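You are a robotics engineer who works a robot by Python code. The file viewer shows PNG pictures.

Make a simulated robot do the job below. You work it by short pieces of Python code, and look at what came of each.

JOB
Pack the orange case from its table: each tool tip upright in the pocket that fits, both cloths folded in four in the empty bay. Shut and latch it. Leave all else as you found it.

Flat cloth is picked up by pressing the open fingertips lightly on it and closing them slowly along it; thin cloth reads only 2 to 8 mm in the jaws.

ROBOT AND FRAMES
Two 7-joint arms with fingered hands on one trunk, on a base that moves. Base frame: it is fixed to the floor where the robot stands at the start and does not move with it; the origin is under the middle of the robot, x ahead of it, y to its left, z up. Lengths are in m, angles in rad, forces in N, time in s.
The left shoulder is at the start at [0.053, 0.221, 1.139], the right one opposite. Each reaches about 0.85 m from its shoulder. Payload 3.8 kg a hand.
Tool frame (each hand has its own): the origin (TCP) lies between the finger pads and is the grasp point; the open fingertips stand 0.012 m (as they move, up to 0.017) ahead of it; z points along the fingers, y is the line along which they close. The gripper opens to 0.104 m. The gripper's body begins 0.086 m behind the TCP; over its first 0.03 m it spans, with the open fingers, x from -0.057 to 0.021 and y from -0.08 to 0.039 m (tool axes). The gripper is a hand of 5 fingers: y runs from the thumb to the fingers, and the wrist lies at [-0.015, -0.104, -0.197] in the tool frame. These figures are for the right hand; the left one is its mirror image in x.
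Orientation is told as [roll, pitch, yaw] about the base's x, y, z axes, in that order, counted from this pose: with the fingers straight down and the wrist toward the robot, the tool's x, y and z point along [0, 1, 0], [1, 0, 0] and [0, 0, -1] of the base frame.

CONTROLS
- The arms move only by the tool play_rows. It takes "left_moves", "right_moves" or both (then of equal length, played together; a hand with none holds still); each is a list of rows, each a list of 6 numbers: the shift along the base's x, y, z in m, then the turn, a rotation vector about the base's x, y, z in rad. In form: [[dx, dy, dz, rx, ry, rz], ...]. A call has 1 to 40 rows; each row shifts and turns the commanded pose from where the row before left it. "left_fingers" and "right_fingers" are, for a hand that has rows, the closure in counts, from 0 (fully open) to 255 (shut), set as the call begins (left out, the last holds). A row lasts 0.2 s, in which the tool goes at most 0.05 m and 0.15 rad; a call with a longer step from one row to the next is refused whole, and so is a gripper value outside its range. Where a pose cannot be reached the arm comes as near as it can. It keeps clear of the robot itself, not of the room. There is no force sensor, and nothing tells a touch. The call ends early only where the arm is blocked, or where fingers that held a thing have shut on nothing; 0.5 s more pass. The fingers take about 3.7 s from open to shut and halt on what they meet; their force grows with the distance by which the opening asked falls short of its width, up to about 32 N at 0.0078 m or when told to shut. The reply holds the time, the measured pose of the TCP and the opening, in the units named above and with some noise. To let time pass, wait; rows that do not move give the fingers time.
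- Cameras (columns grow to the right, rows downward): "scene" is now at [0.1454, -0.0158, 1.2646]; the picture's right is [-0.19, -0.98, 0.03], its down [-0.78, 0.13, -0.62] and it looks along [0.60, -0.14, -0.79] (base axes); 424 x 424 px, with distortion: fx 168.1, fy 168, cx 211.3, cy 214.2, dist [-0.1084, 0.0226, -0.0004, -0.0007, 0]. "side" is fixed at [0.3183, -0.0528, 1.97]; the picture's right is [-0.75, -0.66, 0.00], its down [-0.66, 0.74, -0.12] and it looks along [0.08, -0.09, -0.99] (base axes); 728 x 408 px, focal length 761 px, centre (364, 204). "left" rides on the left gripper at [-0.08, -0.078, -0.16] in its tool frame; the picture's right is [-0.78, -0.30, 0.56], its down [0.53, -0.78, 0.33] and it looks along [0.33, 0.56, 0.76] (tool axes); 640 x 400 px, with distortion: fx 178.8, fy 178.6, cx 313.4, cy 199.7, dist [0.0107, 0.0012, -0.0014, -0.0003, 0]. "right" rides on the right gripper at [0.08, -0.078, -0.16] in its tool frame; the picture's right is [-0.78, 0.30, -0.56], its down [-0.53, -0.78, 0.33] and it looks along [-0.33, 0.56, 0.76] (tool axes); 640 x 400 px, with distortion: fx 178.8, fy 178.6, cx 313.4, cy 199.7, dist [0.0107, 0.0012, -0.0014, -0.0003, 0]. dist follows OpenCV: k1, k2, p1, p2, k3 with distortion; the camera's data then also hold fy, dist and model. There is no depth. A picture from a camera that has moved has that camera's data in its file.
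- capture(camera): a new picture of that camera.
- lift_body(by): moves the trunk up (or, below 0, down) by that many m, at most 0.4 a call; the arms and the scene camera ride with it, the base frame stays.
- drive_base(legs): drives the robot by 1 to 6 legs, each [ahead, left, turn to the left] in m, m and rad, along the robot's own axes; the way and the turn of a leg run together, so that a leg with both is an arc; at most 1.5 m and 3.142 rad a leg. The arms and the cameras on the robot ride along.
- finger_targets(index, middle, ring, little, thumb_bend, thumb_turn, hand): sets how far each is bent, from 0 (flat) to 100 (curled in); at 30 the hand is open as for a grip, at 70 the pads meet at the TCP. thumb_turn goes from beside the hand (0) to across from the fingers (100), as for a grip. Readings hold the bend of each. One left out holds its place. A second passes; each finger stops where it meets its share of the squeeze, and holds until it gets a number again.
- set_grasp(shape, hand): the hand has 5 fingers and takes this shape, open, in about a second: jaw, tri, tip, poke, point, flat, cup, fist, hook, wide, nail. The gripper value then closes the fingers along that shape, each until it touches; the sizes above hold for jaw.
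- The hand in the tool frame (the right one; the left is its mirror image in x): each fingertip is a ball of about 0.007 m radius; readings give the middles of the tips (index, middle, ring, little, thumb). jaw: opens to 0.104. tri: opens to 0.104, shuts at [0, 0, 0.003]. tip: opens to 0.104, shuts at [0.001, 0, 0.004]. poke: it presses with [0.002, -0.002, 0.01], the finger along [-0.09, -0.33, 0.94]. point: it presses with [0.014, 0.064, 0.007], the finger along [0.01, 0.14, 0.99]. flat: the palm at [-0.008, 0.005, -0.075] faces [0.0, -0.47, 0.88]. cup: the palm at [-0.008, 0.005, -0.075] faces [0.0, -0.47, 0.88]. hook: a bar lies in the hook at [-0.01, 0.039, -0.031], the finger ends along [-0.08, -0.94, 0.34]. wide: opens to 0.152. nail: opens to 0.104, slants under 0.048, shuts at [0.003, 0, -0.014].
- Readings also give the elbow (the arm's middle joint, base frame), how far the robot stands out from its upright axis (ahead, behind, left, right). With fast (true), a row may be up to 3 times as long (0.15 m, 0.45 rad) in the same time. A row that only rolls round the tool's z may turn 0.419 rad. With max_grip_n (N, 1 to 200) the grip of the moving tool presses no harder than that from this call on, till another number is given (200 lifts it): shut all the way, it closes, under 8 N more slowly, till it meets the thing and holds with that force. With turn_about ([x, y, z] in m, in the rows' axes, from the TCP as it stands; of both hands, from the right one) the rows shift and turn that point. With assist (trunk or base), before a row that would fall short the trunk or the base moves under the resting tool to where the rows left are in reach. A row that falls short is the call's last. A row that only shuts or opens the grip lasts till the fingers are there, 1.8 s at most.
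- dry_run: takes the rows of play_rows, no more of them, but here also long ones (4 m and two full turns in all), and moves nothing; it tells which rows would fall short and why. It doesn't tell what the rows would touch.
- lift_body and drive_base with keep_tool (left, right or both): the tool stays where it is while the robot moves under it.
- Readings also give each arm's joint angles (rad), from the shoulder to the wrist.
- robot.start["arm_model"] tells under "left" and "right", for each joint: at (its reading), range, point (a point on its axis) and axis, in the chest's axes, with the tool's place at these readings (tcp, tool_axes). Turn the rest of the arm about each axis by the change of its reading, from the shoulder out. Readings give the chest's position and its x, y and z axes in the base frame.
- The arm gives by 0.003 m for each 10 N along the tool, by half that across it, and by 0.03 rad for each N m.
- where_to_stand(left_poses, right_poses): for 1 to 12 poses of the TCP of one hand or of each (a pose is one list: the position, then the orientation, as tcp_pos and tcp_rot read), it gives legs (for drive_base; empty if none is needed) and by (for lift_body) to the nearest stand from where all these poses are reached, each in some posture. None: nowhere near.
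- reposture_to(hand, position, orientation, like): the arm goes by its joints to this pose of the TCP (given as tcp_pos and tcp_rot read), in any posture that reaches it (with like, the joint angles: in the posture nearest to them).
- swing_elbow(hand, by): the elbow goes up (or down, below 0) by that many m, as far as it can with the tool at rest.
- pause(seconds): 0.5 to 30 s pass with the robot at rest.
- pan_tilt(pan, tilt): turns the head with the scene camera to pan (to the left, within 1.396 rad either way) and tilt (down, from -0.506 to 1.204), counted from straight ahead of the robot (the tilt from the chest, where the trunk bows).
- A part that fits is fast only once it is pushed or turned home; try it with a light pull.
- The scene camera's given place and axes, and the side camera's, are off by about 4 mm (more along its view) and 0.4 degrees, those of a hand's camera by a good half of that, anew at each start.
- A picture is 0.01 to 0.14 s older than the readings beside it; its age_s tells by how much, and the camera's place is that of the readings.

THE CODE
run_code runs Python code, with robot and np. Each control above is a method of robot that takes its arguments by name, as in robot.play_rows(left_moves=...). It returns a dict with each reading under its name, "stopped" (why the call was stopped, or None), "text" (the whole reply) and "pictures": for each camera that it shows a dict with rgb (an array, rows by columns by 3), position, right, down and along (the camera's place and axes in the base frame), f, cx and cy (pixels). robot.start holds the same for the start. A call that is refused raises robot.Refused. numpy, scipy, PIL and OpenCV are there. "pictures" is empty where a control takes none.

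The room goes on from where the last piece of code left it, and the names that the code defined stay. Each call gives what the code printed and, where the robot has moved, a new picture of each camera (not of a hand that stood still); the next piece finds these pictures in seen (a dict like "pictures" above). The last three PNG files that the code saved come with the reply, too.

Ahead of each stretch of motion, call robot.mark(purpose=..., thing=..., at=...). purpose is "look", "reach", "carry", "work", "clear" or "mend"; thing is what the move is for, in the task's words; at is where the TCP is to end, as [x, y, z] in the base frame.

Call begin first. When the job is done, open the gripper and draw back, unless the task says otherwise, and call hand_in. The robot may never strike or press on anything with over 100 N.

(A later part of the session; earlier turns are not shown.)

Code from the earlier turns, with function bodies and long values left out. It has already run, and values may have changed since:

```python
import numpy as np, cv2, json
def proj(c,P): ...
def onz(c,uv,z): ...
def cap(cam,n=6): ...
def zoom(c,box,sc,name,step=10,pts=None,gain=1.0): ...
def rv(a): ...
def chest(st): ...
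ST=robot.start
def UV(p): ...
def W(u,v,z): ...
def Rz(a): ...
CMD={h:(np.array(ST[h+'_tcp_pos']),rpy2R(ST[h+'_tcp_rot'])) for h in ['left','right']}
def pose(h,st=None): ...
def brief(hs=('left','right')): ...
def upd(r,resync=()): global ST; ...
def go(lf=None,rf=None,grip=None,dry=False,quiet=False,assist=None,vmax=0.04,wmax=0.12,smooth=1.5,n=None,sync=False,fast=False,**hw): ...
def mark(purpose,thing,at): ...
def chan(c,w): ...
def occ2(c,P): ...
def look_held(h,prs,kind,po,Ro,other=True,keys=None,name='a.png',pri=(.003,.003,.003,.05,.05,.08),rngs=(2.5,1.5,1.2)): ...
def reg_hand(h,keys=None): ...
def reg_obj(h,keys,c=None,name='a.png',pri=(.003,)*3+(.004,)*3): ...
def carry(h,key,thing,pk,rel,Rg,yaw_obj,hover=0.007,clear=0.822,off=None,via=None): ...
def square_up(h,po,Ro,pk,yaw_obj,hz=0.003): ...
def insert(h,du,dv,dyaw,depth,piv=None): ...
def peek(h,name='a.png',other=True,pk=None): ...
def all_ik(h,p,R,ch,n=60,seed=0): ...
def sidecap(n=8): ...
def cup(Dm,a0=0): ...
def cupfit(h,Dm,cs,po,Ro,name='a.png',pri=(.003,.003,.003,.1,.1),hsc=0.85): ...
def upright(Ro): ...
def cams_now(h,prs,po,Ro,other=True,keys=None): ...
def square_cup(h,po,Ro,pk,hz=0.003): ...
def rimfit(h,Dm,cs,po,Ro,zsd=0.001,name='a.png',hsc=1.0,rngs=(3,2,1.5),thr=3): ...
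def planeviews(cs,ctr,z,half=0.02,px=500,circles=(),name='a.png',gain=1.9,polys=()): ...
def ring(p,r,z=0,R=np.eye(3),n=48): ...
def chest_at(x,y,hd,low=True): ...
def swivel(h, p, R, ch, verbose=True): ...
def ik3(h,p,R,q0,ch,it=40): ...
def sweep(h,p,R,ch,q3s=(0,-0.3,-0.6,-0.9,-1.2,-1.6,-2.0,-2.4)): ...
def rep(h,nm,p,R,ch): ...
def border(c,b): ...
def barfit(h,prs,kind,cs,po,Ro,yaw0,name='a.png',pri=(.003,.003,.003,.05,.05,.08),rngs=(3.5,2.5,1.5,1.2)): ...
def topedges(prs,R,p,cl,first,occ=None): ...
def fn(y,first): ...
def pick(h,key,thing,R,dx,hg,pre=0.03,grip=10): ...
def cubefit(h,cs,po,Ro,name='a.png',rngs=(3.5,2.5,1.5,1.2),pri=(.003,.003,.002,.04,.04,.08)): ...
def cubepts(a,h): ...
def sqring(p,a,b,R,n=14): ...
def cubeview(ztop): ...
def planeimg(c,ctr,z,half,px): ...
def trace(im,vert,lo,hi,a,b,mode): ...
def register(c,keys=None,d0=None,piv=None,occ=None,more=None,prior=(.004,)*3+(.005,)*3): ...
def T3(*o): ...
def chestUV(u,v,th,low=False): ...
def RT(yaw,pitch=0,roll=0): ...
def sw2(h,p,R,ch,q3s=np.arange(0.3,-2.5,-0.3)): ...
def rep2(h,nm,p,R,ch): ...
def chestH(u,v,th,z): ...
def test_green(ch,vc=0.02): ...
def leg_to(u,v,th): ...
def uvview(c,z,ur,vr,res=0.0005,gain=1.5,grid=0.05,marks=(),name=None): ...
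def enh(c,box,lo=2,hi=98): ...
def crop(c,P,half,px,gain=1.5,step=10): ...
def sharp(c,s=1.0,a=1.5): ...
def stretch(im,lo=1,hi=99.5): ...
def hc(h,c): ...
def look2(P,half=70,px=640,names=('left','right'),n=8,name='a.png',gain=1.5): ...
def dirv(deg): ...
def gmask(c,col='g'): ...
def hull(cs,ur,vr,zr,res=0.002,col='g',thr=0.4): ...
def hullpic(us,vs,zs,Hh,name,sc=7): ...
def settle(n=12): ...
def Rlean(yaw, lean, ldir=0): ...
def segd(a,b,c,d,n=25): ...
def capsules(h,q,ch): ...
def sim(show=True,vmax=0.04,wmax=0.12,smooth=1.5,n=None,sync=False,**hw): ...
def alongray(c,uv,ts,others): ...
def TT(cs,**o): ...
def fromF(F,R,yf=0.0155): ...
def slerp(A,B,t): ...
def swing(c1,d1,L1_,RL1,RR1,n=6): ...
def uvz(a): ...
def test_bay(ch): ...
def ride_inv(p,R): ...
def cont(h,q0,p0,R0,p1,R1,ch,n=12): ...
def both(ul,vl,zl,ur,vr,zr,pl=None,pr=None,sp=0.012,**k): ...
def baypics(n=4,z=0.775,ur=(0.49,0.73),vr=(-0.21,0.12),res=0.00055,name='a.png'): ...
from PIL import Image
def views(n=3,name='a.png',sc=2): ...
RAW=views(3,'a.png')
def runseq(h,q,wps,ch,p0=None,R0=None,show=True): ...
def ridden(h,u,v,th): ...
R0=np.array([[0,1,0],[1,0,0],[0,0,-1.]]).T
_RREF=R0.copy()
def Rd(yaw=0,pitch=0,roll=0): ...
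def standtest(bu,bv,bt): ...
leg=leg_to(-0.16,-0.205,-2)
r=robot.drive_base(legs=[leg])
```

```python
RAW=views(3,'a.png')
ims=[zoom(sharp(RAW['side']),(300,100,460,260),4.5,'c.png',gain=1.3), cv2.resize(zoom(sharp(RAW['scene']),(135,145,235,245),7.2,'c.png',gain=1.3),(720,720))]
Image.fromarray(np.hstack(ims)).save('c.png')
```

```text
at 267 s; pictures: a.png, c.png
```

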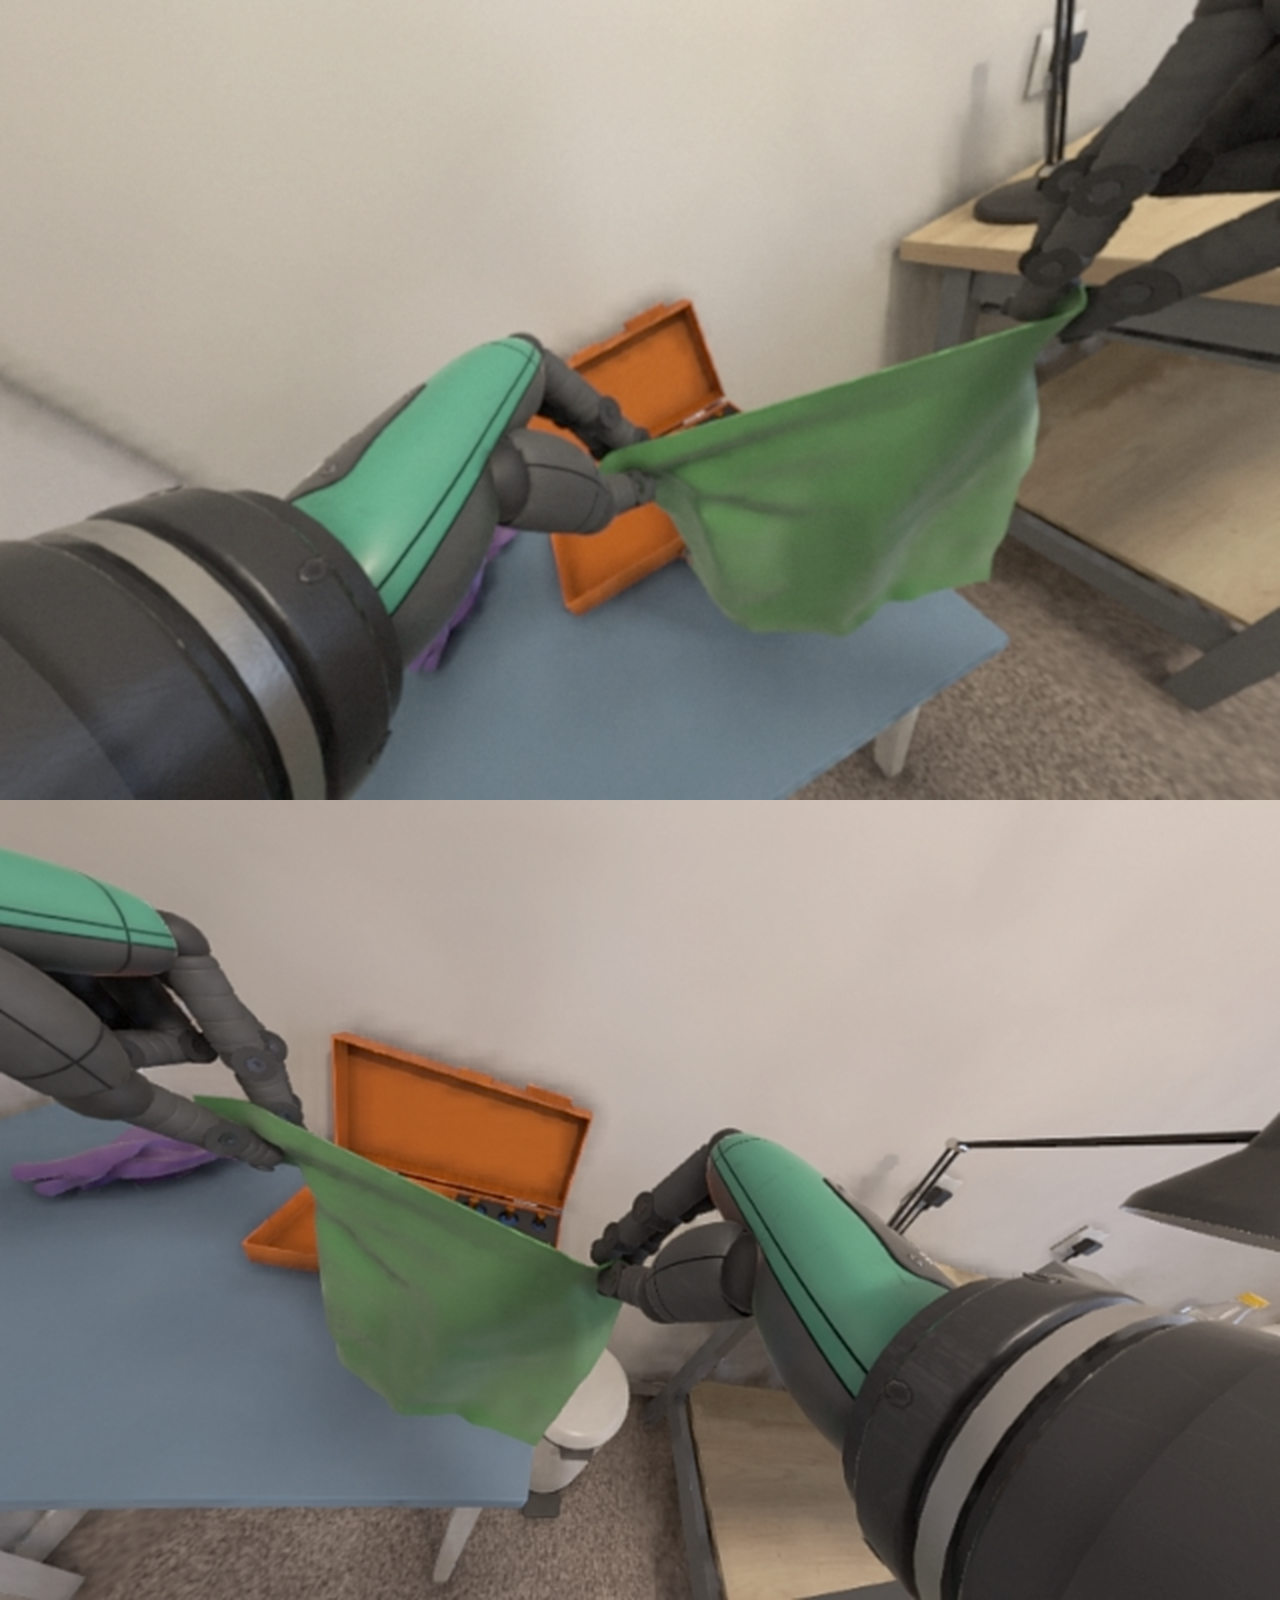

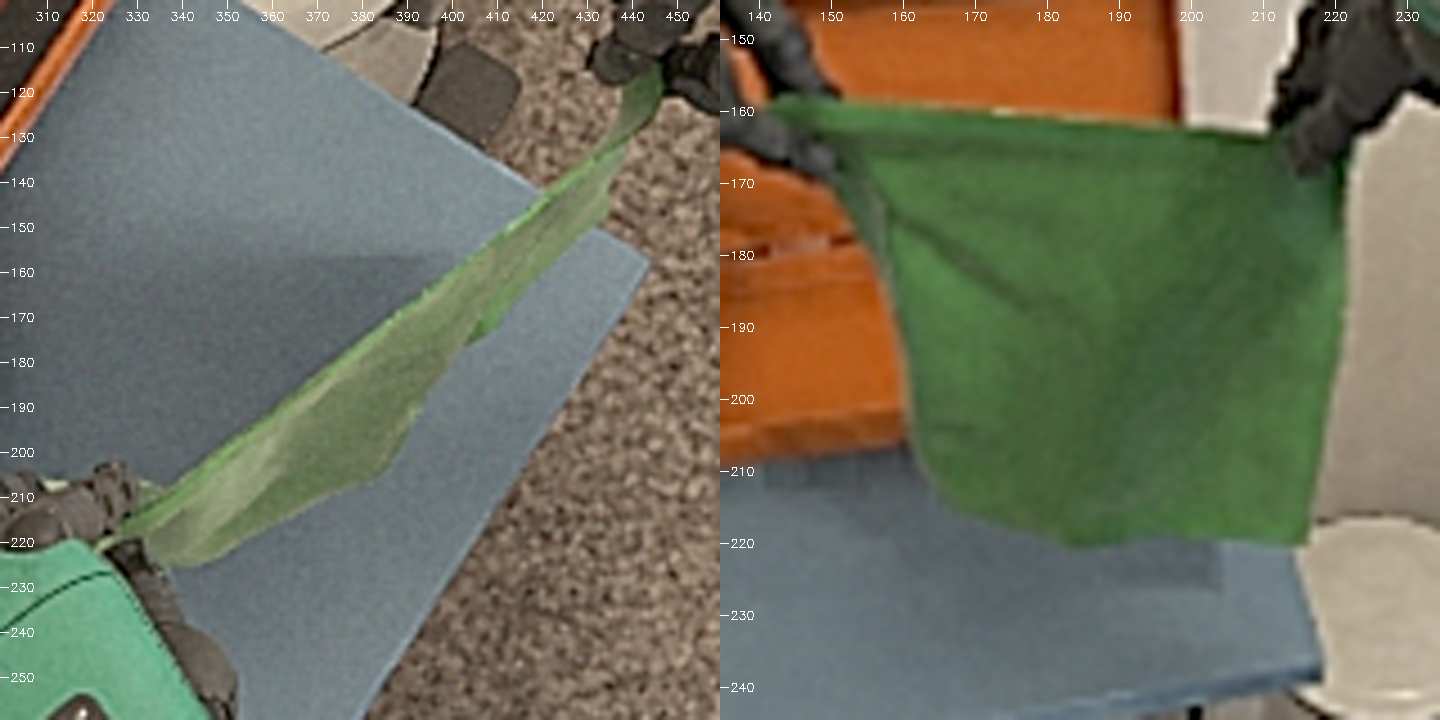

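```python
zoom(sharp(RAW['side']),(270,185,360,245),12,'c.png',gain=1.5)
for px_ in [(303,206),(340,226),(385,205),(434,147)]:
    print(px_,UV(onz(RAW['side'],px_,0.84)).round(3))
for pit in (22,10):
    print('pitch',pit)
    sim(left=[(W(0.255,-0.137,1.03),RT(4,pit,-18)),(W(0.25,-0.137,0.925),RT(4,pit,-18))],right=[(W(0.265,-0.335,1.05),RT(0,pit,20)),(W(0.265,-0.335,0.943),RT(0,pit,20))],sync=True)
```

```text
(303, 206) [[ 0.458 -0.161]]
(340, 226) [[ 0.395 -0.166]]
(385, 205) [[ 0.356 -0.229]]
(434, 147) [[ 0.341 -0.343]]
pitch 22
left N 8 err 0.0540 q [-0.18  0.16 -0.38  2.4  -0.2  -1.05  0.58] elbow [-0.17  0.05] 0.91 wrist [ 0.1  -0.08] 1.04
right N 8 err 0.0225 q [ 0.17  1.02 -0.52  2.47  0.17 -0.93  1.21] elbow [-0.1  -0.67] 1.03 wrist [ 0.1  -0.42] 1.07
arm-arm (0.067, 4, 'cam', 'cam') left max v 0.206 lowest over table (1.059, 3, 'left', 'palm')
pitch 10
left N 8 err 0.0150 q [ 0.06  0.44 -0.44  2.46  0.06 -1.4   0.85] elbow [-0.1   0.12] 0.92 wrist [ 0.11 -0.07] 1.09
right N 8 err 0.0000 q [ 0.14  0.65 -0.3   2.41  0.45 -1.27  0.8 ] elbow [-0.1 -0.6] 0.96 wrist [ 0.13 -0.42] 1.1
arm-arm (0.082, 4, 'cam', 'cam') left max v 0.202 lowest over table (1.071, 2, 'left', 'palm')
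at 267 s; pictures: c.png
```

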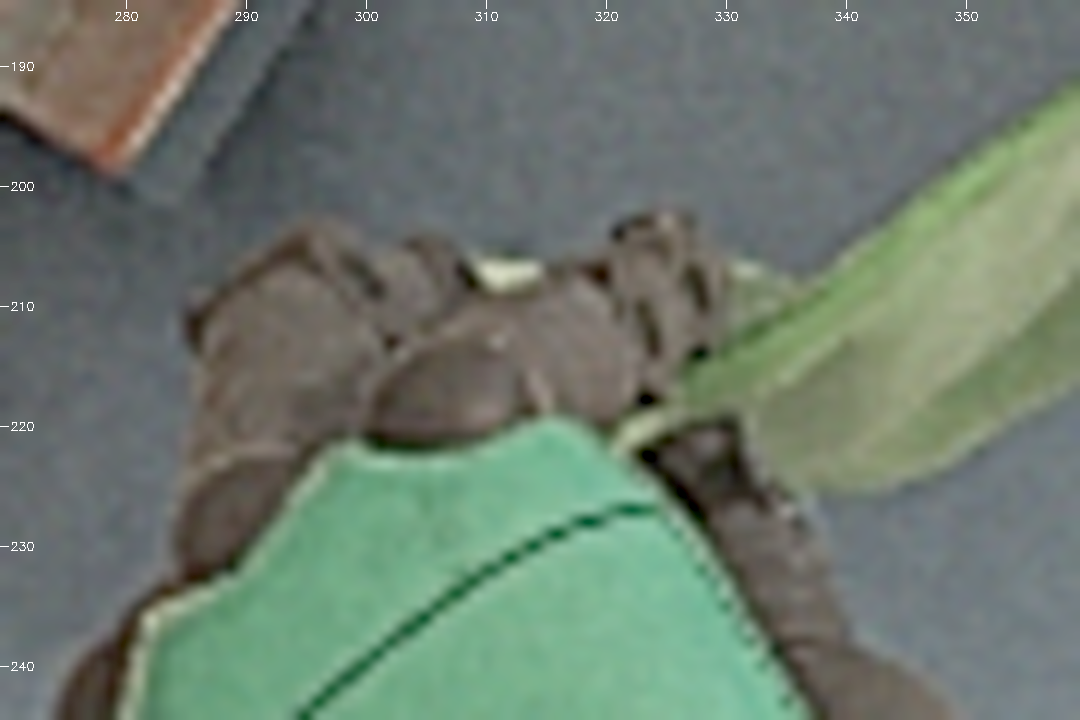

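```python
def chest_moved(u,v,th):
    x,y,hd=ST['robot x, y, heading']; b1=W(u,v,0); Rr=Rz(np.radians(9+th)-hd); c,Rc=chest(ST)
    return b1+Rr@(c-np.array([x,y,0])), Rr@Rc
def standtest(bu,bv,bt):
    ch=chest_moved(bu,bv,bt); print('base',bu,bv,bt)
    pa,Ra=ridden('left',bu,bv,bt); print('   left rides to',UV(pa).round(3),' right',UV(ridden('right',bu,bv,bt)[0]).round(3))
    runseq('left',np.array(ST['left_joint angles']),[('up',W(0.26,-0.137,1.03),RT(4,18,-18)),('hang',W(0.255,-0.137,0.925),RT(4,18,-18)),('out',W(0.48,-0.187,0.86),RT(4,22,-18)),('back',W(0.31,-0.187,0.785),RT(0,45,-18))],ch,pa,Ra)
    pa,Ra=ridden('right',bu,bv,bt)
    runseq('right',np.array(ST['right_joint angles']),[('up',W(0.27,-0.335,1.05),RT(0,18,20)),('hang',W(0.27,-0.335,0.943),RT(0,18,20)),('out',W(0.49,-0.385,0.87),RT(0,22,20)),('back',W(0.30,-0.385,0.785),RT(0,45,20)),
        ('pinch2',W(0.35,-0.37,0.762),RT(50,55,0)),('top',W(0.35,-0.28,0.87),RT(55,25,0)),('fold2',W(0.35,-0.175,0.79),RT(60,-5,0))],ch,pa,Ra)
for b_ in [(-0.225,-0.225,2),(-0.21,-0.24,4)]: standtest(*b_)
```

```text
base -0.225 -0.225 2
   left rides to [ 0.334 -0.132]  right [ 0.291 -0.326]
   l up      err 0.000 0.00 q [ 0.49  0.41 -0.45  2.32  0.24 -1.5   0.81] elb [-0.07  0.11] 0.95 wr [ 0.1  -0.07] 1.17 wr_ch [0.33 0.14 0.01] el_ch [ 0.19  0.33 -0.23]
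   l hang    err 0.000 0.00 q [ 0.24  0.48 -0.5   2.25  0.08 -1.17  0.86] elb [-0.14  0.12] 0.93 wr [ 0.09 -0.07] 1.07 wr_ch [ 0.34  0.14 -0.1 ] el_ch [ 0.13  0.34 -0.25]
   l out     err 0.000 0.00 q [ 0.79  0.09 -0.61  1.12  0.07 -0.65  0.76] elb [0.01 0.01] 0.98 wr [ 0.31 -0.12] 0.99 wr_ch [ 0.56  0.09 -0.15] el_ch [ 0.26  0.23 -0.19]
   l back    err 0.000 0.00 q [-0.04 -0.04 -0.3   1.59 -0.79 -0.03  0.94] elb [-0.2  -0.02] 0.9 wr [ 0.11 -0.11] 0.84 wr_ch [ 0.37  0.1  -0.32] el_ch [ 0.06  0.2  -0.29]
   r up      err 0.000 0.00 q [ 0.49  0.62 -0.3   2.34  0.51 -1.41  0.83] elb [-0.06 -0.6 ] 0.98 wr [ 0.12 -0.42] 1.19 wr_ch [ 0.34 -0.2   0.03] el_ch [ 0.18 -0.38 -0.2 ]
   r hang    err 0.000 0.00 q [ 0.21  0.64 -0.35  2.27  0.33 -1.09  0.82] elb [-0.12 -0.61] 0.96 wr [ 0.12 -0.42] 1.08 wr_ch [ 0.35 -0.2  -0.08] el_ch [ 0.12 -0.39 -0.23]
   r out     err 0.000 0.00 q [ 0.75  0.44 -0.53  1.21  0.65 -0.57  0.36] elb [ 0.01 -0.55] 0.99 wr [ 0.33 -0.47] 1.0 wr_ch [ 0.56 -0.26 -0.15] el_ch [ 0.24 -0.33 -0.18]
   r back    err 0.000 0.00 q [-0.13  0.36 -0.2   1.71  0.11  0.05  0.43] elb [-0.21 -0.54] 0.92 wr [ 0.1  -0.47] 0.84 wr_ch [ 0.35 -0.25 -0.33] el_ch [ 0.03 -0.32 -0.28]
   r pinch2  err 0.000 0.00 q [ 0.54  0.61 -0.84  0.96 -0.06  0.83  0.77] elb [-0.05 -0.59] 0.97 wr [ 0.22 -0.55] 0.79 wr_ch [ 0.47 -0.34 -0.36] el_ch [ 0.19 -0.37 -0.21]
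   r top     err 0.000 0.00 q [ 1.54  0.81 -1.95  1.57 -0.33  0.12  1.74] elb [ 0.04 -0.63] 1.15 wr [ 0.26 -0.43] 1.0 wr_ch [ 0.5  -0.22 -0.14] el_ch [ 0.26 -0.41 -0.02]
   r fold2   err 0.000 0.00 q [ 1.75 -0.01 -2.53  1.02 -0.37  0.36  2.43] elb [ 0.11 -0.42] 1.19 wr [ 0.32 -0.26] 1.0 wr_ch [ 0.56 -0.05 -0.15] el_ch [ 0.33 -0.2   0.03]
base -0.21 -0.24 4
   left rides to [ 0.346 -0.128]  right [ 0.309 -0.323]
   l up      err 0.000 0.00 q [ 0.47  0.43 -0.44  2.36  0.27 -1.49  0.8 ] elb [-0.07  0.1 ] 0.95 wr [ 0.1  -0.07] 1.17 wr_ch [0.32 0.15 0.01] el_ch [ 0.19  0.33 -0.23]
   l hang    err 0.000 0.00 q [ 0.2   0.5  -0.49  2.28  0.11 -1.16  0.83] elb [-0.14  0.11] 0.93 wr [ 0.09 -0.07] 1.07 wr_ch [ 0.33  0.15 -0.1 ] el_ch [ 0.12  0.35 -0.25]
   l out     err 0.000 0.00 q [ 0.75  0.11 -0.62  1.19  0.09 -0.67  0.72] elb [0.01 0.01] 0.98 wr [ 0.31 -0.12] 0.99 wr_ch [ 0.55  0.08 -0.15] el_ch [ 0.26  0.23 -0.2 ]
   l back    err 0.000 0.00 q [-0.06  0.01 -0.33  1.63 -0.68 -0.03  0.86] elb [-0.21 -0.02] 0.9 wr [ 0.11 -0.11] 0.84 wr_ch [ 0.36  0.11 -0.32] el_ch [ 0.05  0.21 -0.29]
   r up      err 0.000 0.00 q [ 0.45  0.63 -0.29  2.42  0.46 -1.45  0.88] elb [-0.04 -0.62] 0.98 wr [ 0.12 -0.42] 1.19 wr_ch [ 0.32 -0.2   0.02] el_ch [ 0.17 -0.39 -0.2 ]
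   r hang    err 0.000 0.00 q [ 0.15  0.66 -0.34  2.34  0.26 -1.12  0.89] elb [-0.11 -0.63] 0.96 wr [ 0.12 -0.42] 1.08 wr_ch [ 0.33 -0.2  -0.08] el_ch [ 0.1  -0.39 -0.23]
   r out     err 0.000 0.00 q [ 0.67  0.49 -0.51  1.34  0.56 -0.6   0.49] elb [ 0.01 -0.57] 0.98 wr [ 0.33 -0.47] 1.0 wr_ch [ 0.54 -0.26 -0.15] el_ch [ 0.22 -0.35 -0.19]
   r back    err 0.000 0.00 q [-0.22  0.3  -0.15  1.78 -0.06  0.05  0.55] elb [-0.21 -0.54] 0.92 wr [ 0.1  -0.47] 0.84 wr_ch [ 0.33 -0.25 -0.33] el_ch [ 0.01 -0.3  -0.28]
   r pinch2  err 0.000 0.00 q [ 0.38  0.62 -0.66  1.1  -0.18  0.77  0.8 ] elb [-0.06 -0.61] 0.96 wr [ 0.22 -0.55] 0.79 wr_ch [ 0.45 -0.34 -0.37] el_ch [ 0.15 -0.38 -0.22]
   r top     err 0.000 0.00 q [ 1.57  0.86 -1.99  1.67 -0.37  0.03  1.8 ] elb [ 0.06 -0.65] 1.16 wr [ 0.26 -0.43] 1.0 wr_ch [ 0.48 -0.22 -0.15] el_ch [ 0.25 -0.42 -0.01]
   r fold2   err 0.000 0.00 q [ 1.79  0.02 -2.53  1.13 -0.5   0.3   2.58] elb [ 0.13 -0.43] 1.21 wr [ 0.32 -0.26] 1.0 wr_ch [ 0.55 -0.05 -0.15] el_ch [ 0.33 -0.21  0.04]
at 267 s; pictures: none, as the robot has not moved
```

```python
mark('carry','green cloth',W(0.262,-0.237,1.02))
leg=leg_to(-0.22,-0.225,2)
r=robot.drive_base(legs=[leg]); upd(r,resync=['left','right']); print(r['stopped']); brief()
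kw=dict(left=[(W(0.275,-0.138,1.045),RT(4,19,-18),0.018),(W(0.255,-0.139,1.005),RT(4,18,-18),0.015)],
        right=[(W(0.275,-0.333,1.063),RT(0,19,20),0.018),(W(0.268,-0.335,1.022),RT(0,18,20),0.015)],sync=True)
sim(**kw); go(**kw)
```

```text
None
left tcp [ 0.3574 -0.0766  1.0603] uv [ 0.341  -0.1316] rpy [-18.  -22.    1.6] err mm [0. 0. 0.] gap 0.0 elb [-0.037   0.105   0.9791] v=0.109 q [0.674, 0.412, -0.374, 2.042, 0.529, -1.29, 0.543]
right tcp [ 0.3452 -0.2754  1.0787] uv [ 0.2979 -0.326 ] rpy [ 20.1 -22.   -2.4] err mm [0. 0. 0.] gap 0.0 elb [ 0.0748 -0.5689  0.983 ] v=-0.574 q [0.637, 0.518, -0.44, 2.32, 0.229, -1.559, 0.983]
t 268.1 chest [-0.1827, -0.2568, 1.1955] base [-0.1822, -0.2552, 0.189] stopped: None
left N 9 err 0.0000 q [ 0.41  0.44 -0.47  2.35  0.19 -1.44  0.84] elbow [-0.08  0.11] 0.94 wrist [ 0.09 -0.07] 1.15
right N 9 err 0.0000 q [ 0.39  0.64 -0.3   2.37  0.45 -1.33  0.84] elbow [-0.07 -0.61] 0.97 wrist [ 0.11 -0.42] 1.16
arm-arm (0.083, 5, 'cam', 'cam') left max v 0.192 lowest over table (1.079, 2, 'left', 'palm')
left tcp [ 0.273  -0.0978  1.0054] uv [ 0.2543 -0.1393] rpy [-17.7 -18.2  12.8] err mm [-0.6 -0.4  0.4] gap 0.0 elb [-0.0998  0.0981  0.9431] v=0.113 q [0.408, 0.44, -0.469, 2.354, 0.185, -1.438, 0.829]
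right tcp [ 0.3168 -0.2883  1.0221] uv [ 0.2678 -0.3343] rpy [ 20.1 -18.3   9. ] err mm [-0.3  0.7  0.1] gap 0.0 elb [ 0.021  -0.6119  0.969 ] v=-0.608 q [0.382, 0.635, -0.297, 2.368, 0.45, -1.332, 0.831]
t 270.5 chest [-0.1835, -0.2566, 1.1955] base [-0.1819, -0.255, 0.189] stopped: None
at 271 s; pictures: scene, right, left, side
```

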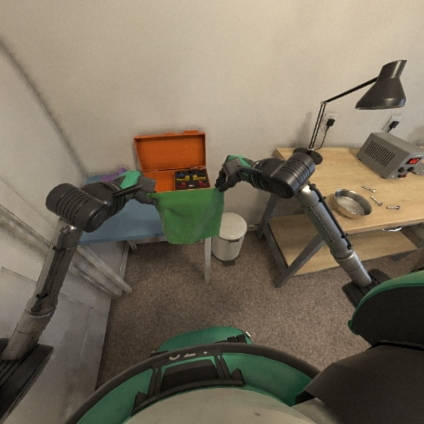

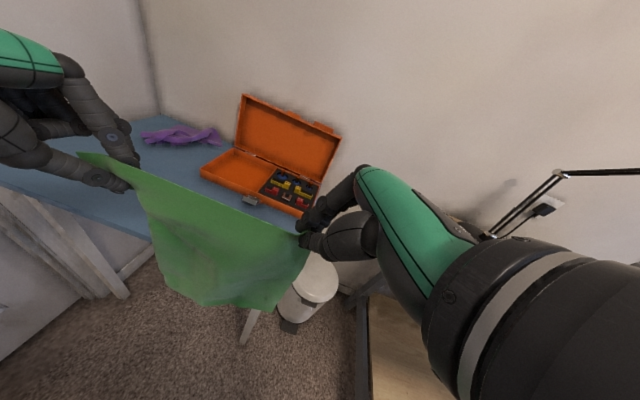

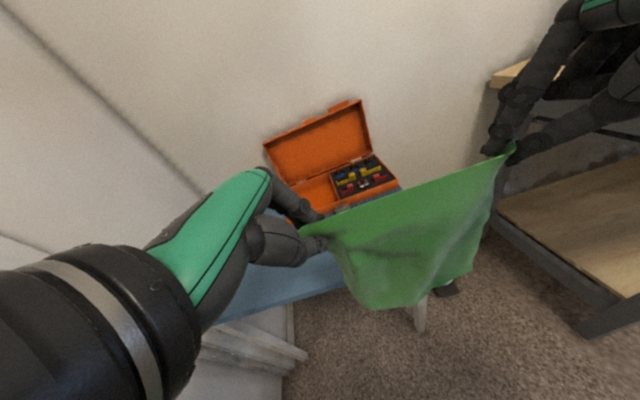

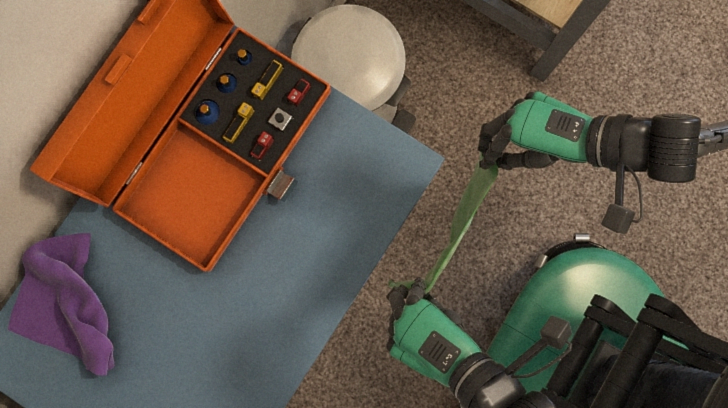

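```python
sd=sidecap(6)
zoom(sharp(sd),(350,140,530,320),5,'c.png',gain=1.4)
for px_ in [(389,284),(400,283)]:
    print(px_,UV(onz(sd,px_,0.79)).round(3))
print([UV(onz(sd,p_,0.762)).round(3) for p_ in [(443,158),(350,303),(400,133)]])
```

```text
(389, 284) [[ 0.286 -0.134]]
(400, 283) [[ 0.273 -0.145]]
[array([[ 0.322, -0.352]]), array([[ 0.321, -0.077]]), array([[ 0.402, -0.349]])]
at 272 s; pictures: c.png
```

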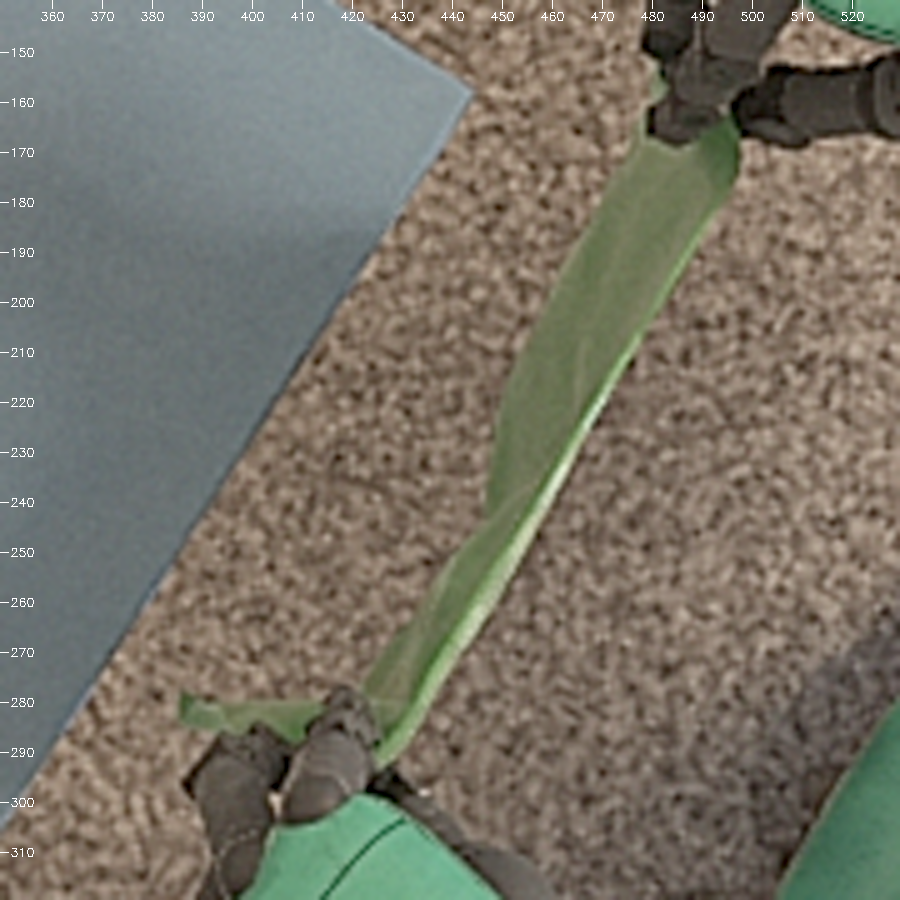

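```python
mark('work','green cloth',W(0.36,-0.285,0.925))
RLh=RT(4,20,-18); RRh=RT(0,20,20)
kw=dict(left=[(W(0.268,-0.137,0.955),RT(4,18,-18),0.02),(W(0.283,-0.139,0.925),RT(4,18,-18),0.016),(W(0.315,-0.168,0.922),RLh,0.012),(W(0.36,-0.190,0.920),RLh,0.012)],
        right=[(W(0.275,-0.333,0.972),RT(0,18,20),0.02),(W(0.285,-0.335,0.942),RT(0,18,20),0.016),(W(0.315,-0.364,0.939),RRh,0.012),(W(0.36,-0.386,0.937),RRh,0.012)],sync=True)
sim(**kw); go(**kw)
```

```text
left N 14 err 0.0000 q [ 0.51  0.26 -0.6   1.84  0.02 -1.07  0.83] elbow [-0.05  0.06] 0.94 wrist [ 0.19 -0.13] 1.06
right N 14 err 0.0000 q [ 0.38  0.66 -0.32  1.96  0.52 -0.92  0.65] elbow [-0.08 -0.61] 0.97 wrist [ 0.2  -0.47] 1.07
arm-arm (0.083, 6, 'cam', 'cam') left max v 0.195 lowest over table (0.947, 13, 'left', 'palm')
left tcp [ 0.3847 -0.1324  0.9212] uv [ 0.3593 -0.191 ] rpy [-18.  -20.   12.9] err mm [-0.6 -1.1  1.2] gap 0.0 elb [-0.0599  0.05    0.9402] v=0.059 q [0.513, 0.257, -0.604, 1.841, 0.024, -1.079, 0.829]
right tcp [ 0.4156 -0.3248  0.9377] uv [ 0.3597 -0.3858] rpy [ 20.2 -20.    9.1] err mm [-0.4  0.1  0.7] gap 0.0 elb [ 0.0179 -0.6181  0.9719] v=-0.613 q [0.372, 0.66, -0.314, 1.963, 0.524, -0.916, 0.644]
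t 275.2 chest [-0.1835, -0.2567, 1.1953] base [-0.1819, -0.255, 0.189] stopped: None
at 275 s; pictures: scene, right, left, side
```

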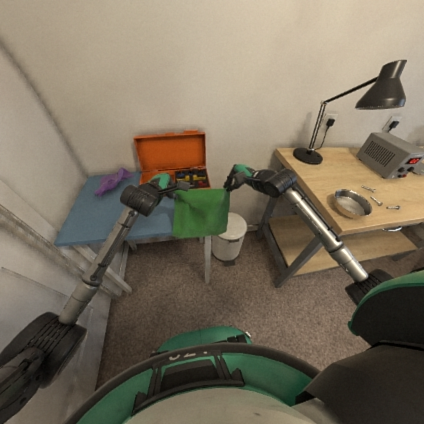

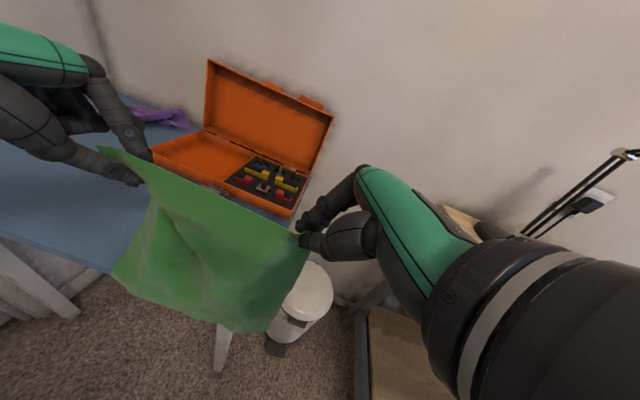

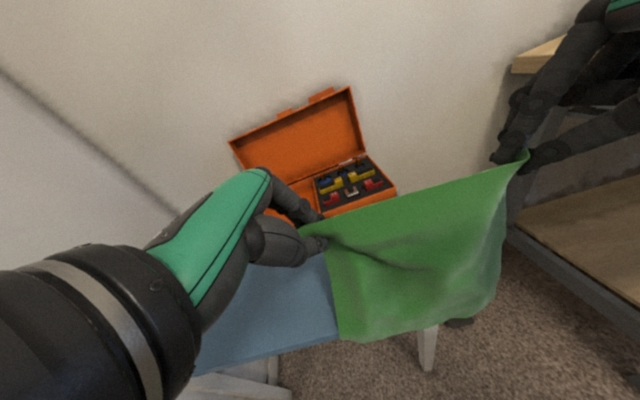

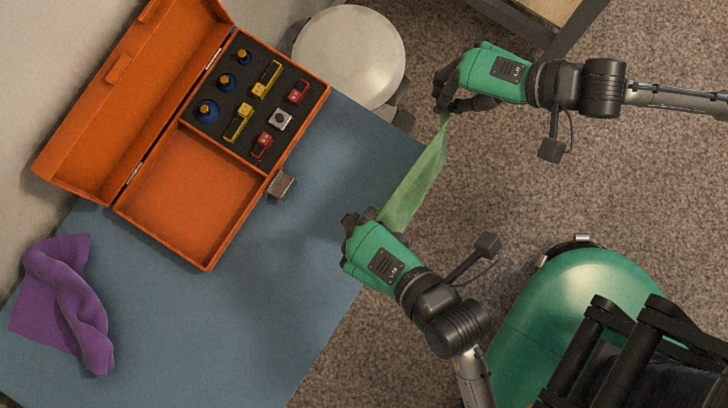

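```python
RAW=views(3,'a.png')
ims=[zoom(sharp(RAW['side']),(340,100,500,260),4.5,'c.png',gain=1.3), cv2.resize(zoom(sharp(RAW['scene']),(155,165,245,255),8,'c.png',gain=1.3),(720,720))]
Image.fromarray(np.hstack(ims)).save('c.png')
print(UV(onz(RAW['left'],(339,339),0.762)), UV(onz(RAW['right'],(110,274),0.762)))
```

```text
[[ 0.3078 -0.1544]] [[ 0.3148 -0.1612]]
at 276 s; pictures: a.png, c.png
```

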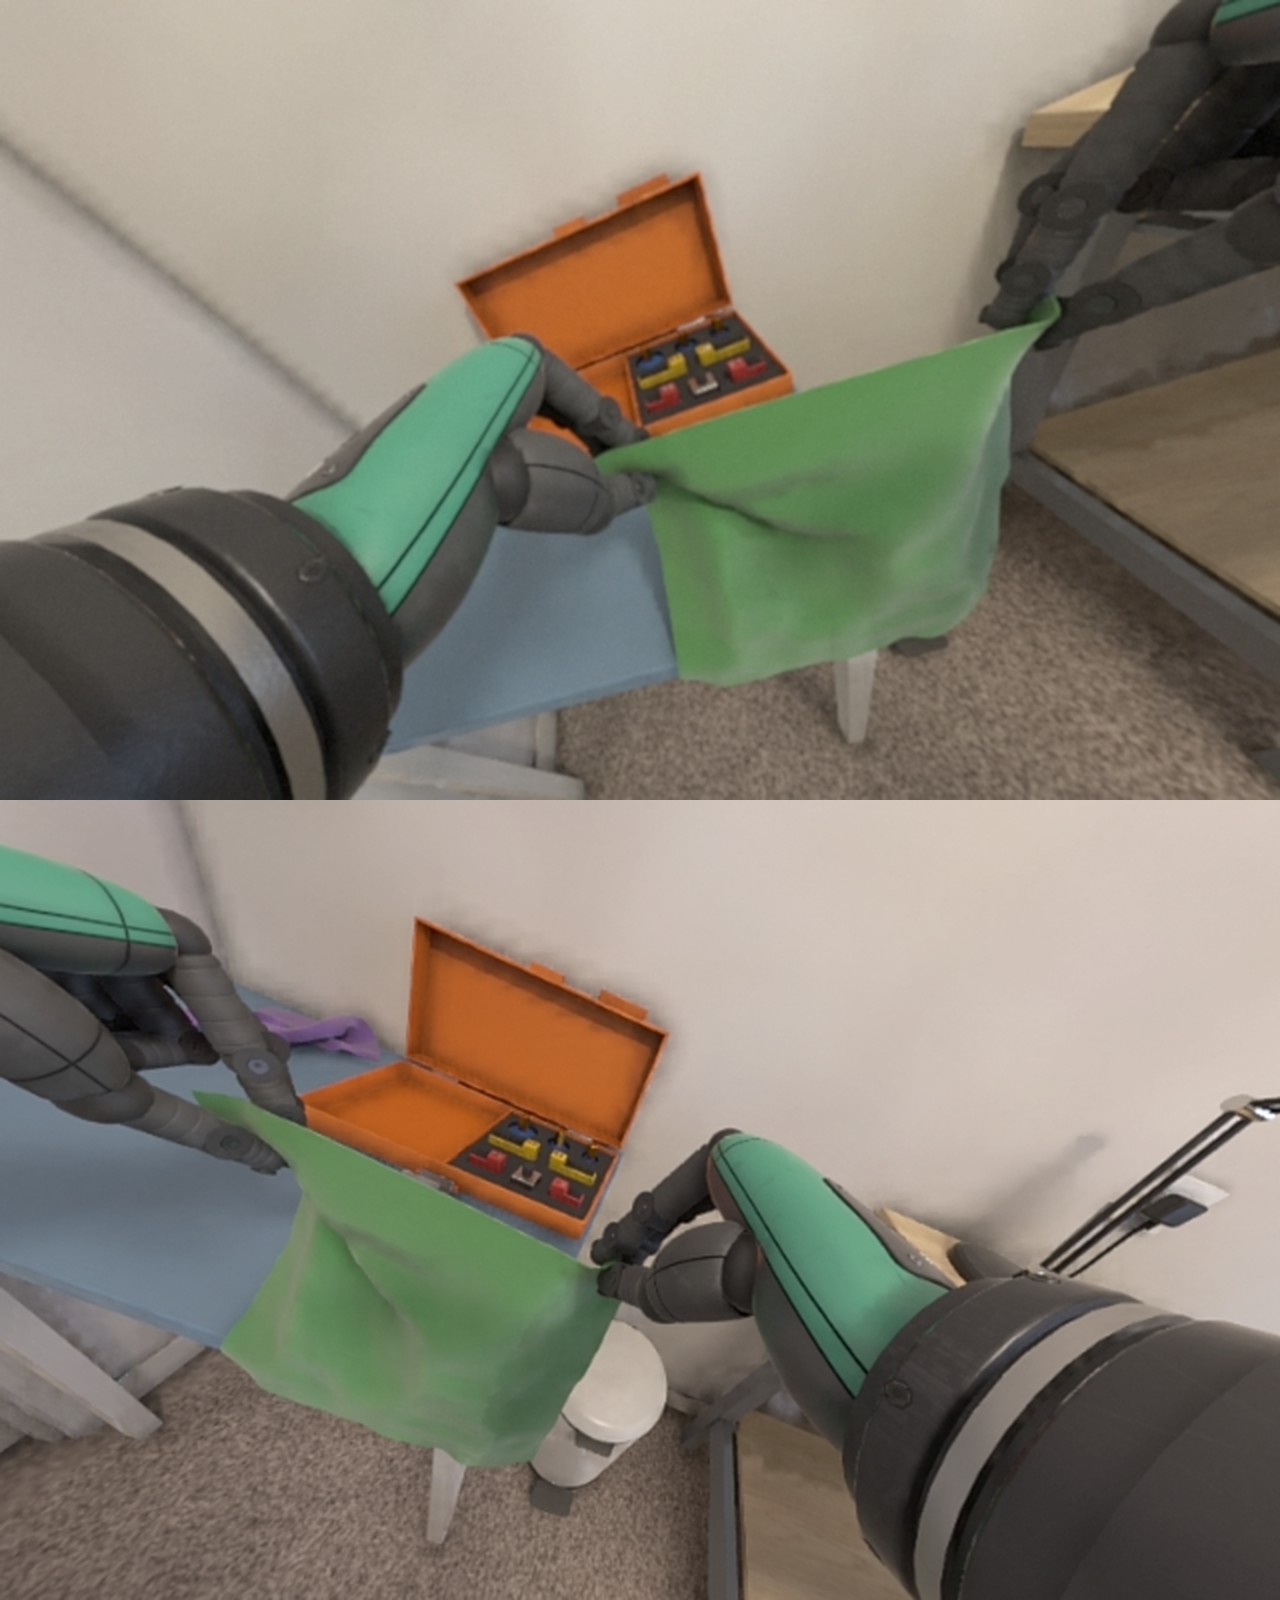

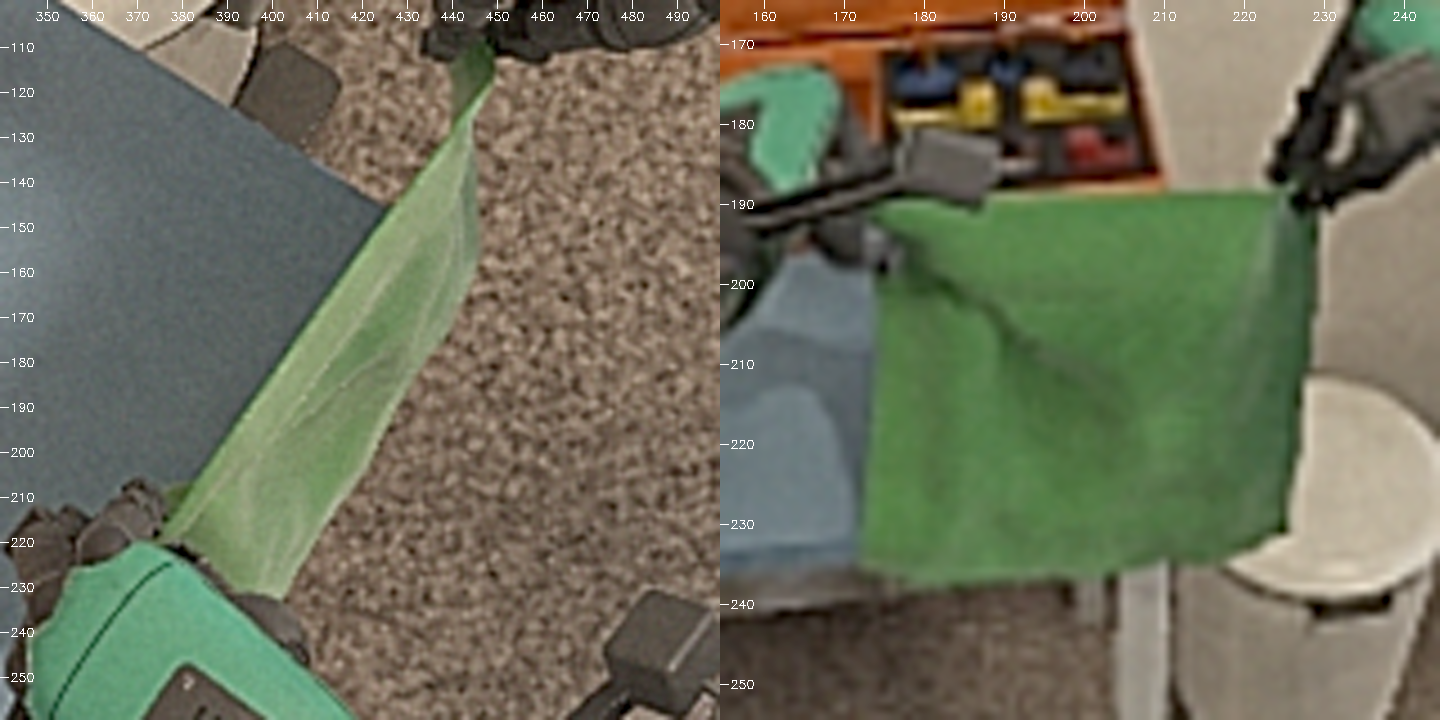

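```python
mark('work','green cloth',W(0.46,-0.288,0.865))
RLh=RT(4,22,-18); RRh=RT(0,22,20)
kw=dict(left=[(W(0.405,-0.190,0.915),RLh,0.016),(W(0.450,-0.190,0.893),RLh,0.014),(W(0.452,-0.190,0.858),RLh,0.012)],
        right=[(W(0.412,-0.386,0.932),RRh,0.016),(W(0.465,-0.386,0.907),RRh,0.014),(W(0.466,-0.386,0.868),RRh,0.012)],sync=True)
sim(**kw); go(**kw)
```

```text
left N 13 err 0.0000 q [ 0.68  0.14 -0.62  1.32  0.02 -0.73  0.8 ] elbow [-0.01  0.03] 0.96 wrist [ 0.28 -0.13] 0.99
right N 13 err 0.0000 q [ 0.63  0.48 -0.47  1.38  0.58 -0.62  0.42] elbow [-0.01 -0.56] 0.98 wrist [ 0.3  -0.47] 1.0
arm-arm (0.083, 12, 'cam', 'cam') left max v 0.136 lowest over table (0.884, 12, 'left', 'palm')
left tcp [ 0.4756 -0.1175  0.8587] uv [ 0.4514 -0.1905] rpy [-17.9 -22.1  12.9] err mm [-0.6 -0.5  0.7] gap 0.0 elb [-0.007   0.0441  0.972 ] v=0.045 q [0.733, 0.211, -0.731, 1.323, 0.04, -0.726, 0.92]
right tcp [ 0.5195 -0.3086  0.8685] uv [ 0.4648 -0.3861] rpy [ 19.9 -22.    9. ] err mm [-1.1 -0.3  0.5] gap 0.0 elb [ 0.073 -0.557  0.976] v=-0.562 q [0.625, 0.473, -0.459, 1.391, 0.576, -0.628, 0.415]
t 278.7 chest [-0.1835, -0.2566, 1.1957] base [-0.1819, -0.255, 0.189] stopped: None
at 279 s; pictures: scene, right, left, side
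```

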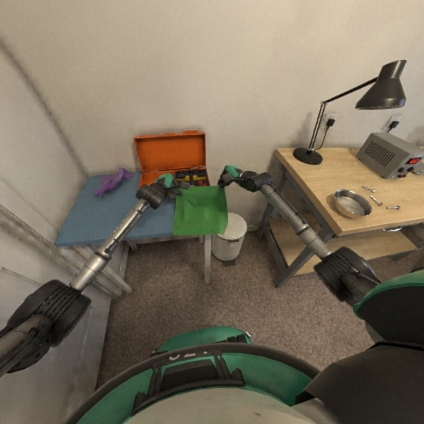

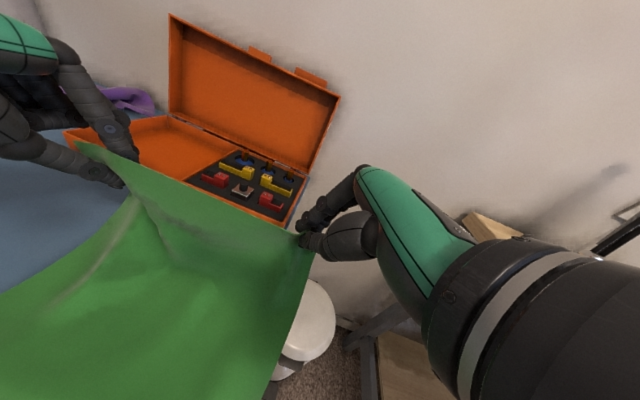

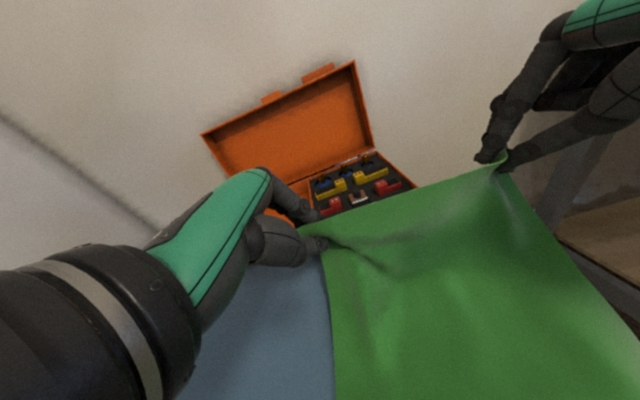

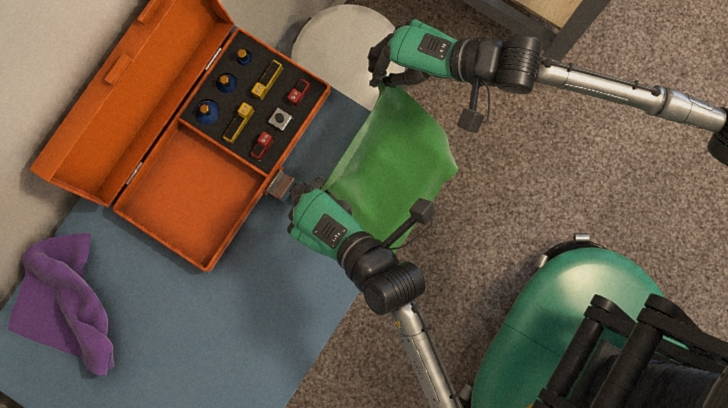

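```python
RAW={k:cap(k,3) for k in('left','right','scene')}; RAW['side']=sidecap(5)
def tablelines(c,im,box,sc_):
    P=[W(0.323,0.0,0.762),W(0.323,-0.354,0.762),W(0.55,-0.354,0.762)]
    for a,b in zip(P[:-1],P[1:]):
        pts=proj(c,np.array([a+(b-a)*t for t in np.linspace(0,1,40)]))
        for p_ in pts: cv2.circle(im,(int((p_[0]-box[0]+.5)*sc_),int((p_[1]-box[1]+.5)*sc_)),1,(255,255,0),-1)
    return im
b1=(320,80,500,260); b2=(155,165,245,255)
ims=[tablelines(RAW['side'],zoom(sharp(RAW['side']),b1,4,'c.png',gain=1.3),b1,4), tablelines(RAW['scene'],zoom(sharp(RAW['scene']),b2,8,'c.png',gain=1.3),b2,8)]
Image.fromarray(np.hstack(ims)).save('c.png')
for px_ in [(458,168),(440,125),(402,246),(435,198)]:
    print(px_,UV(onz(RAW['side'],px_,0.75)).round(3))
```

```text
(458, 168) [[ 0.293 -0.354]]
(440, 125) [[ 0.355 -0.398]]
(402, 246) [[ 0.301 -0.198]]
(435, 198) [[ 0.298 -0.292]]
at 279 s; pictures: c.png
```

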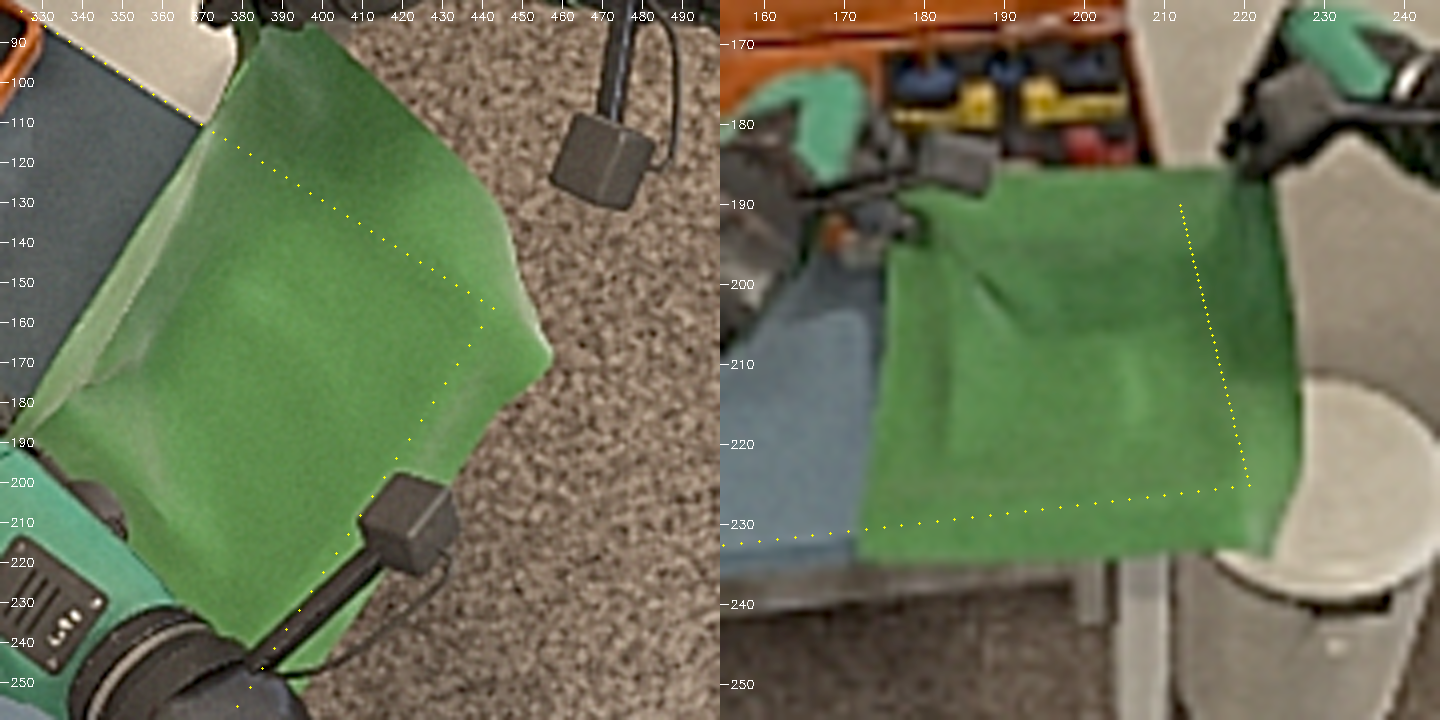

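```python
for px_ in [(435,198),(400,248),(458,168),(445,135),(436,118)]:
    print(px_,[(z_,UV(onz(RAW['side'],px_,z_))[0].round(3).tolist(),(proj(RAW['scene'],onz(RAW['side'],px_,z_))[0]-[2.3,0]).round(1).tolist()) for z_ in (0.762,0.75,0.735,0.72)])
b2=(160,195,240,245)
zoom(sharp(RAW['scene']),b2,16,'c.png',gain=1.2);
```

```text
(435, 198) [(0.762, [0.298, -0.29], [204.2, 231.8]), (0.75, [0.298, -0.292], [204.7, 233.5]), (0.735, [0.298, -0.294], [205.2, 235.5]), (0.72, [0.297, -0.297], [205.8, 237.4])]
(400, 248) [(0.762, [0.302, -0.192], [180.0, 233.9]), (0.75, [0.302, -0.193], [180.6, 235.5]), (0.735, [0.302, -0.194], [181.3, 237.5]), (0.72, [0.302, -0.196], [181.9, 239.5])]
(458, 168) [(0.762, [0.293, -0.351], [219.2, 231.1]), (0.75, [0.293, -0.354], [219.6, 232.7]), (0.735, [0.292, -0.357], [220.1, 234.7]), (0.72, [0.292, -0.36], [220.6, 236.6])]
(445, 135) [(0.762, [0.339, -0.386], [224.9, 221.4]), (0.75, [0.339, -0.389], [225.3, 223.0]), (0.735, [0.34, -0.392], [225.7, 225.0]), (0.72, [0.34, -0.396], [226.2, 226.8])]
(436, 118) [(0.762, [0.366, -0.402], [227.1, 216.3]), (0.75, [0.367, -0.405], [227.4, 217.8]), (0.735, [0.367, -0.408], [227.9, 219.8]), (0.72, [0.368, -0.412], [228.3, 221.6])]
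at 279 s; pictures: c.png
```

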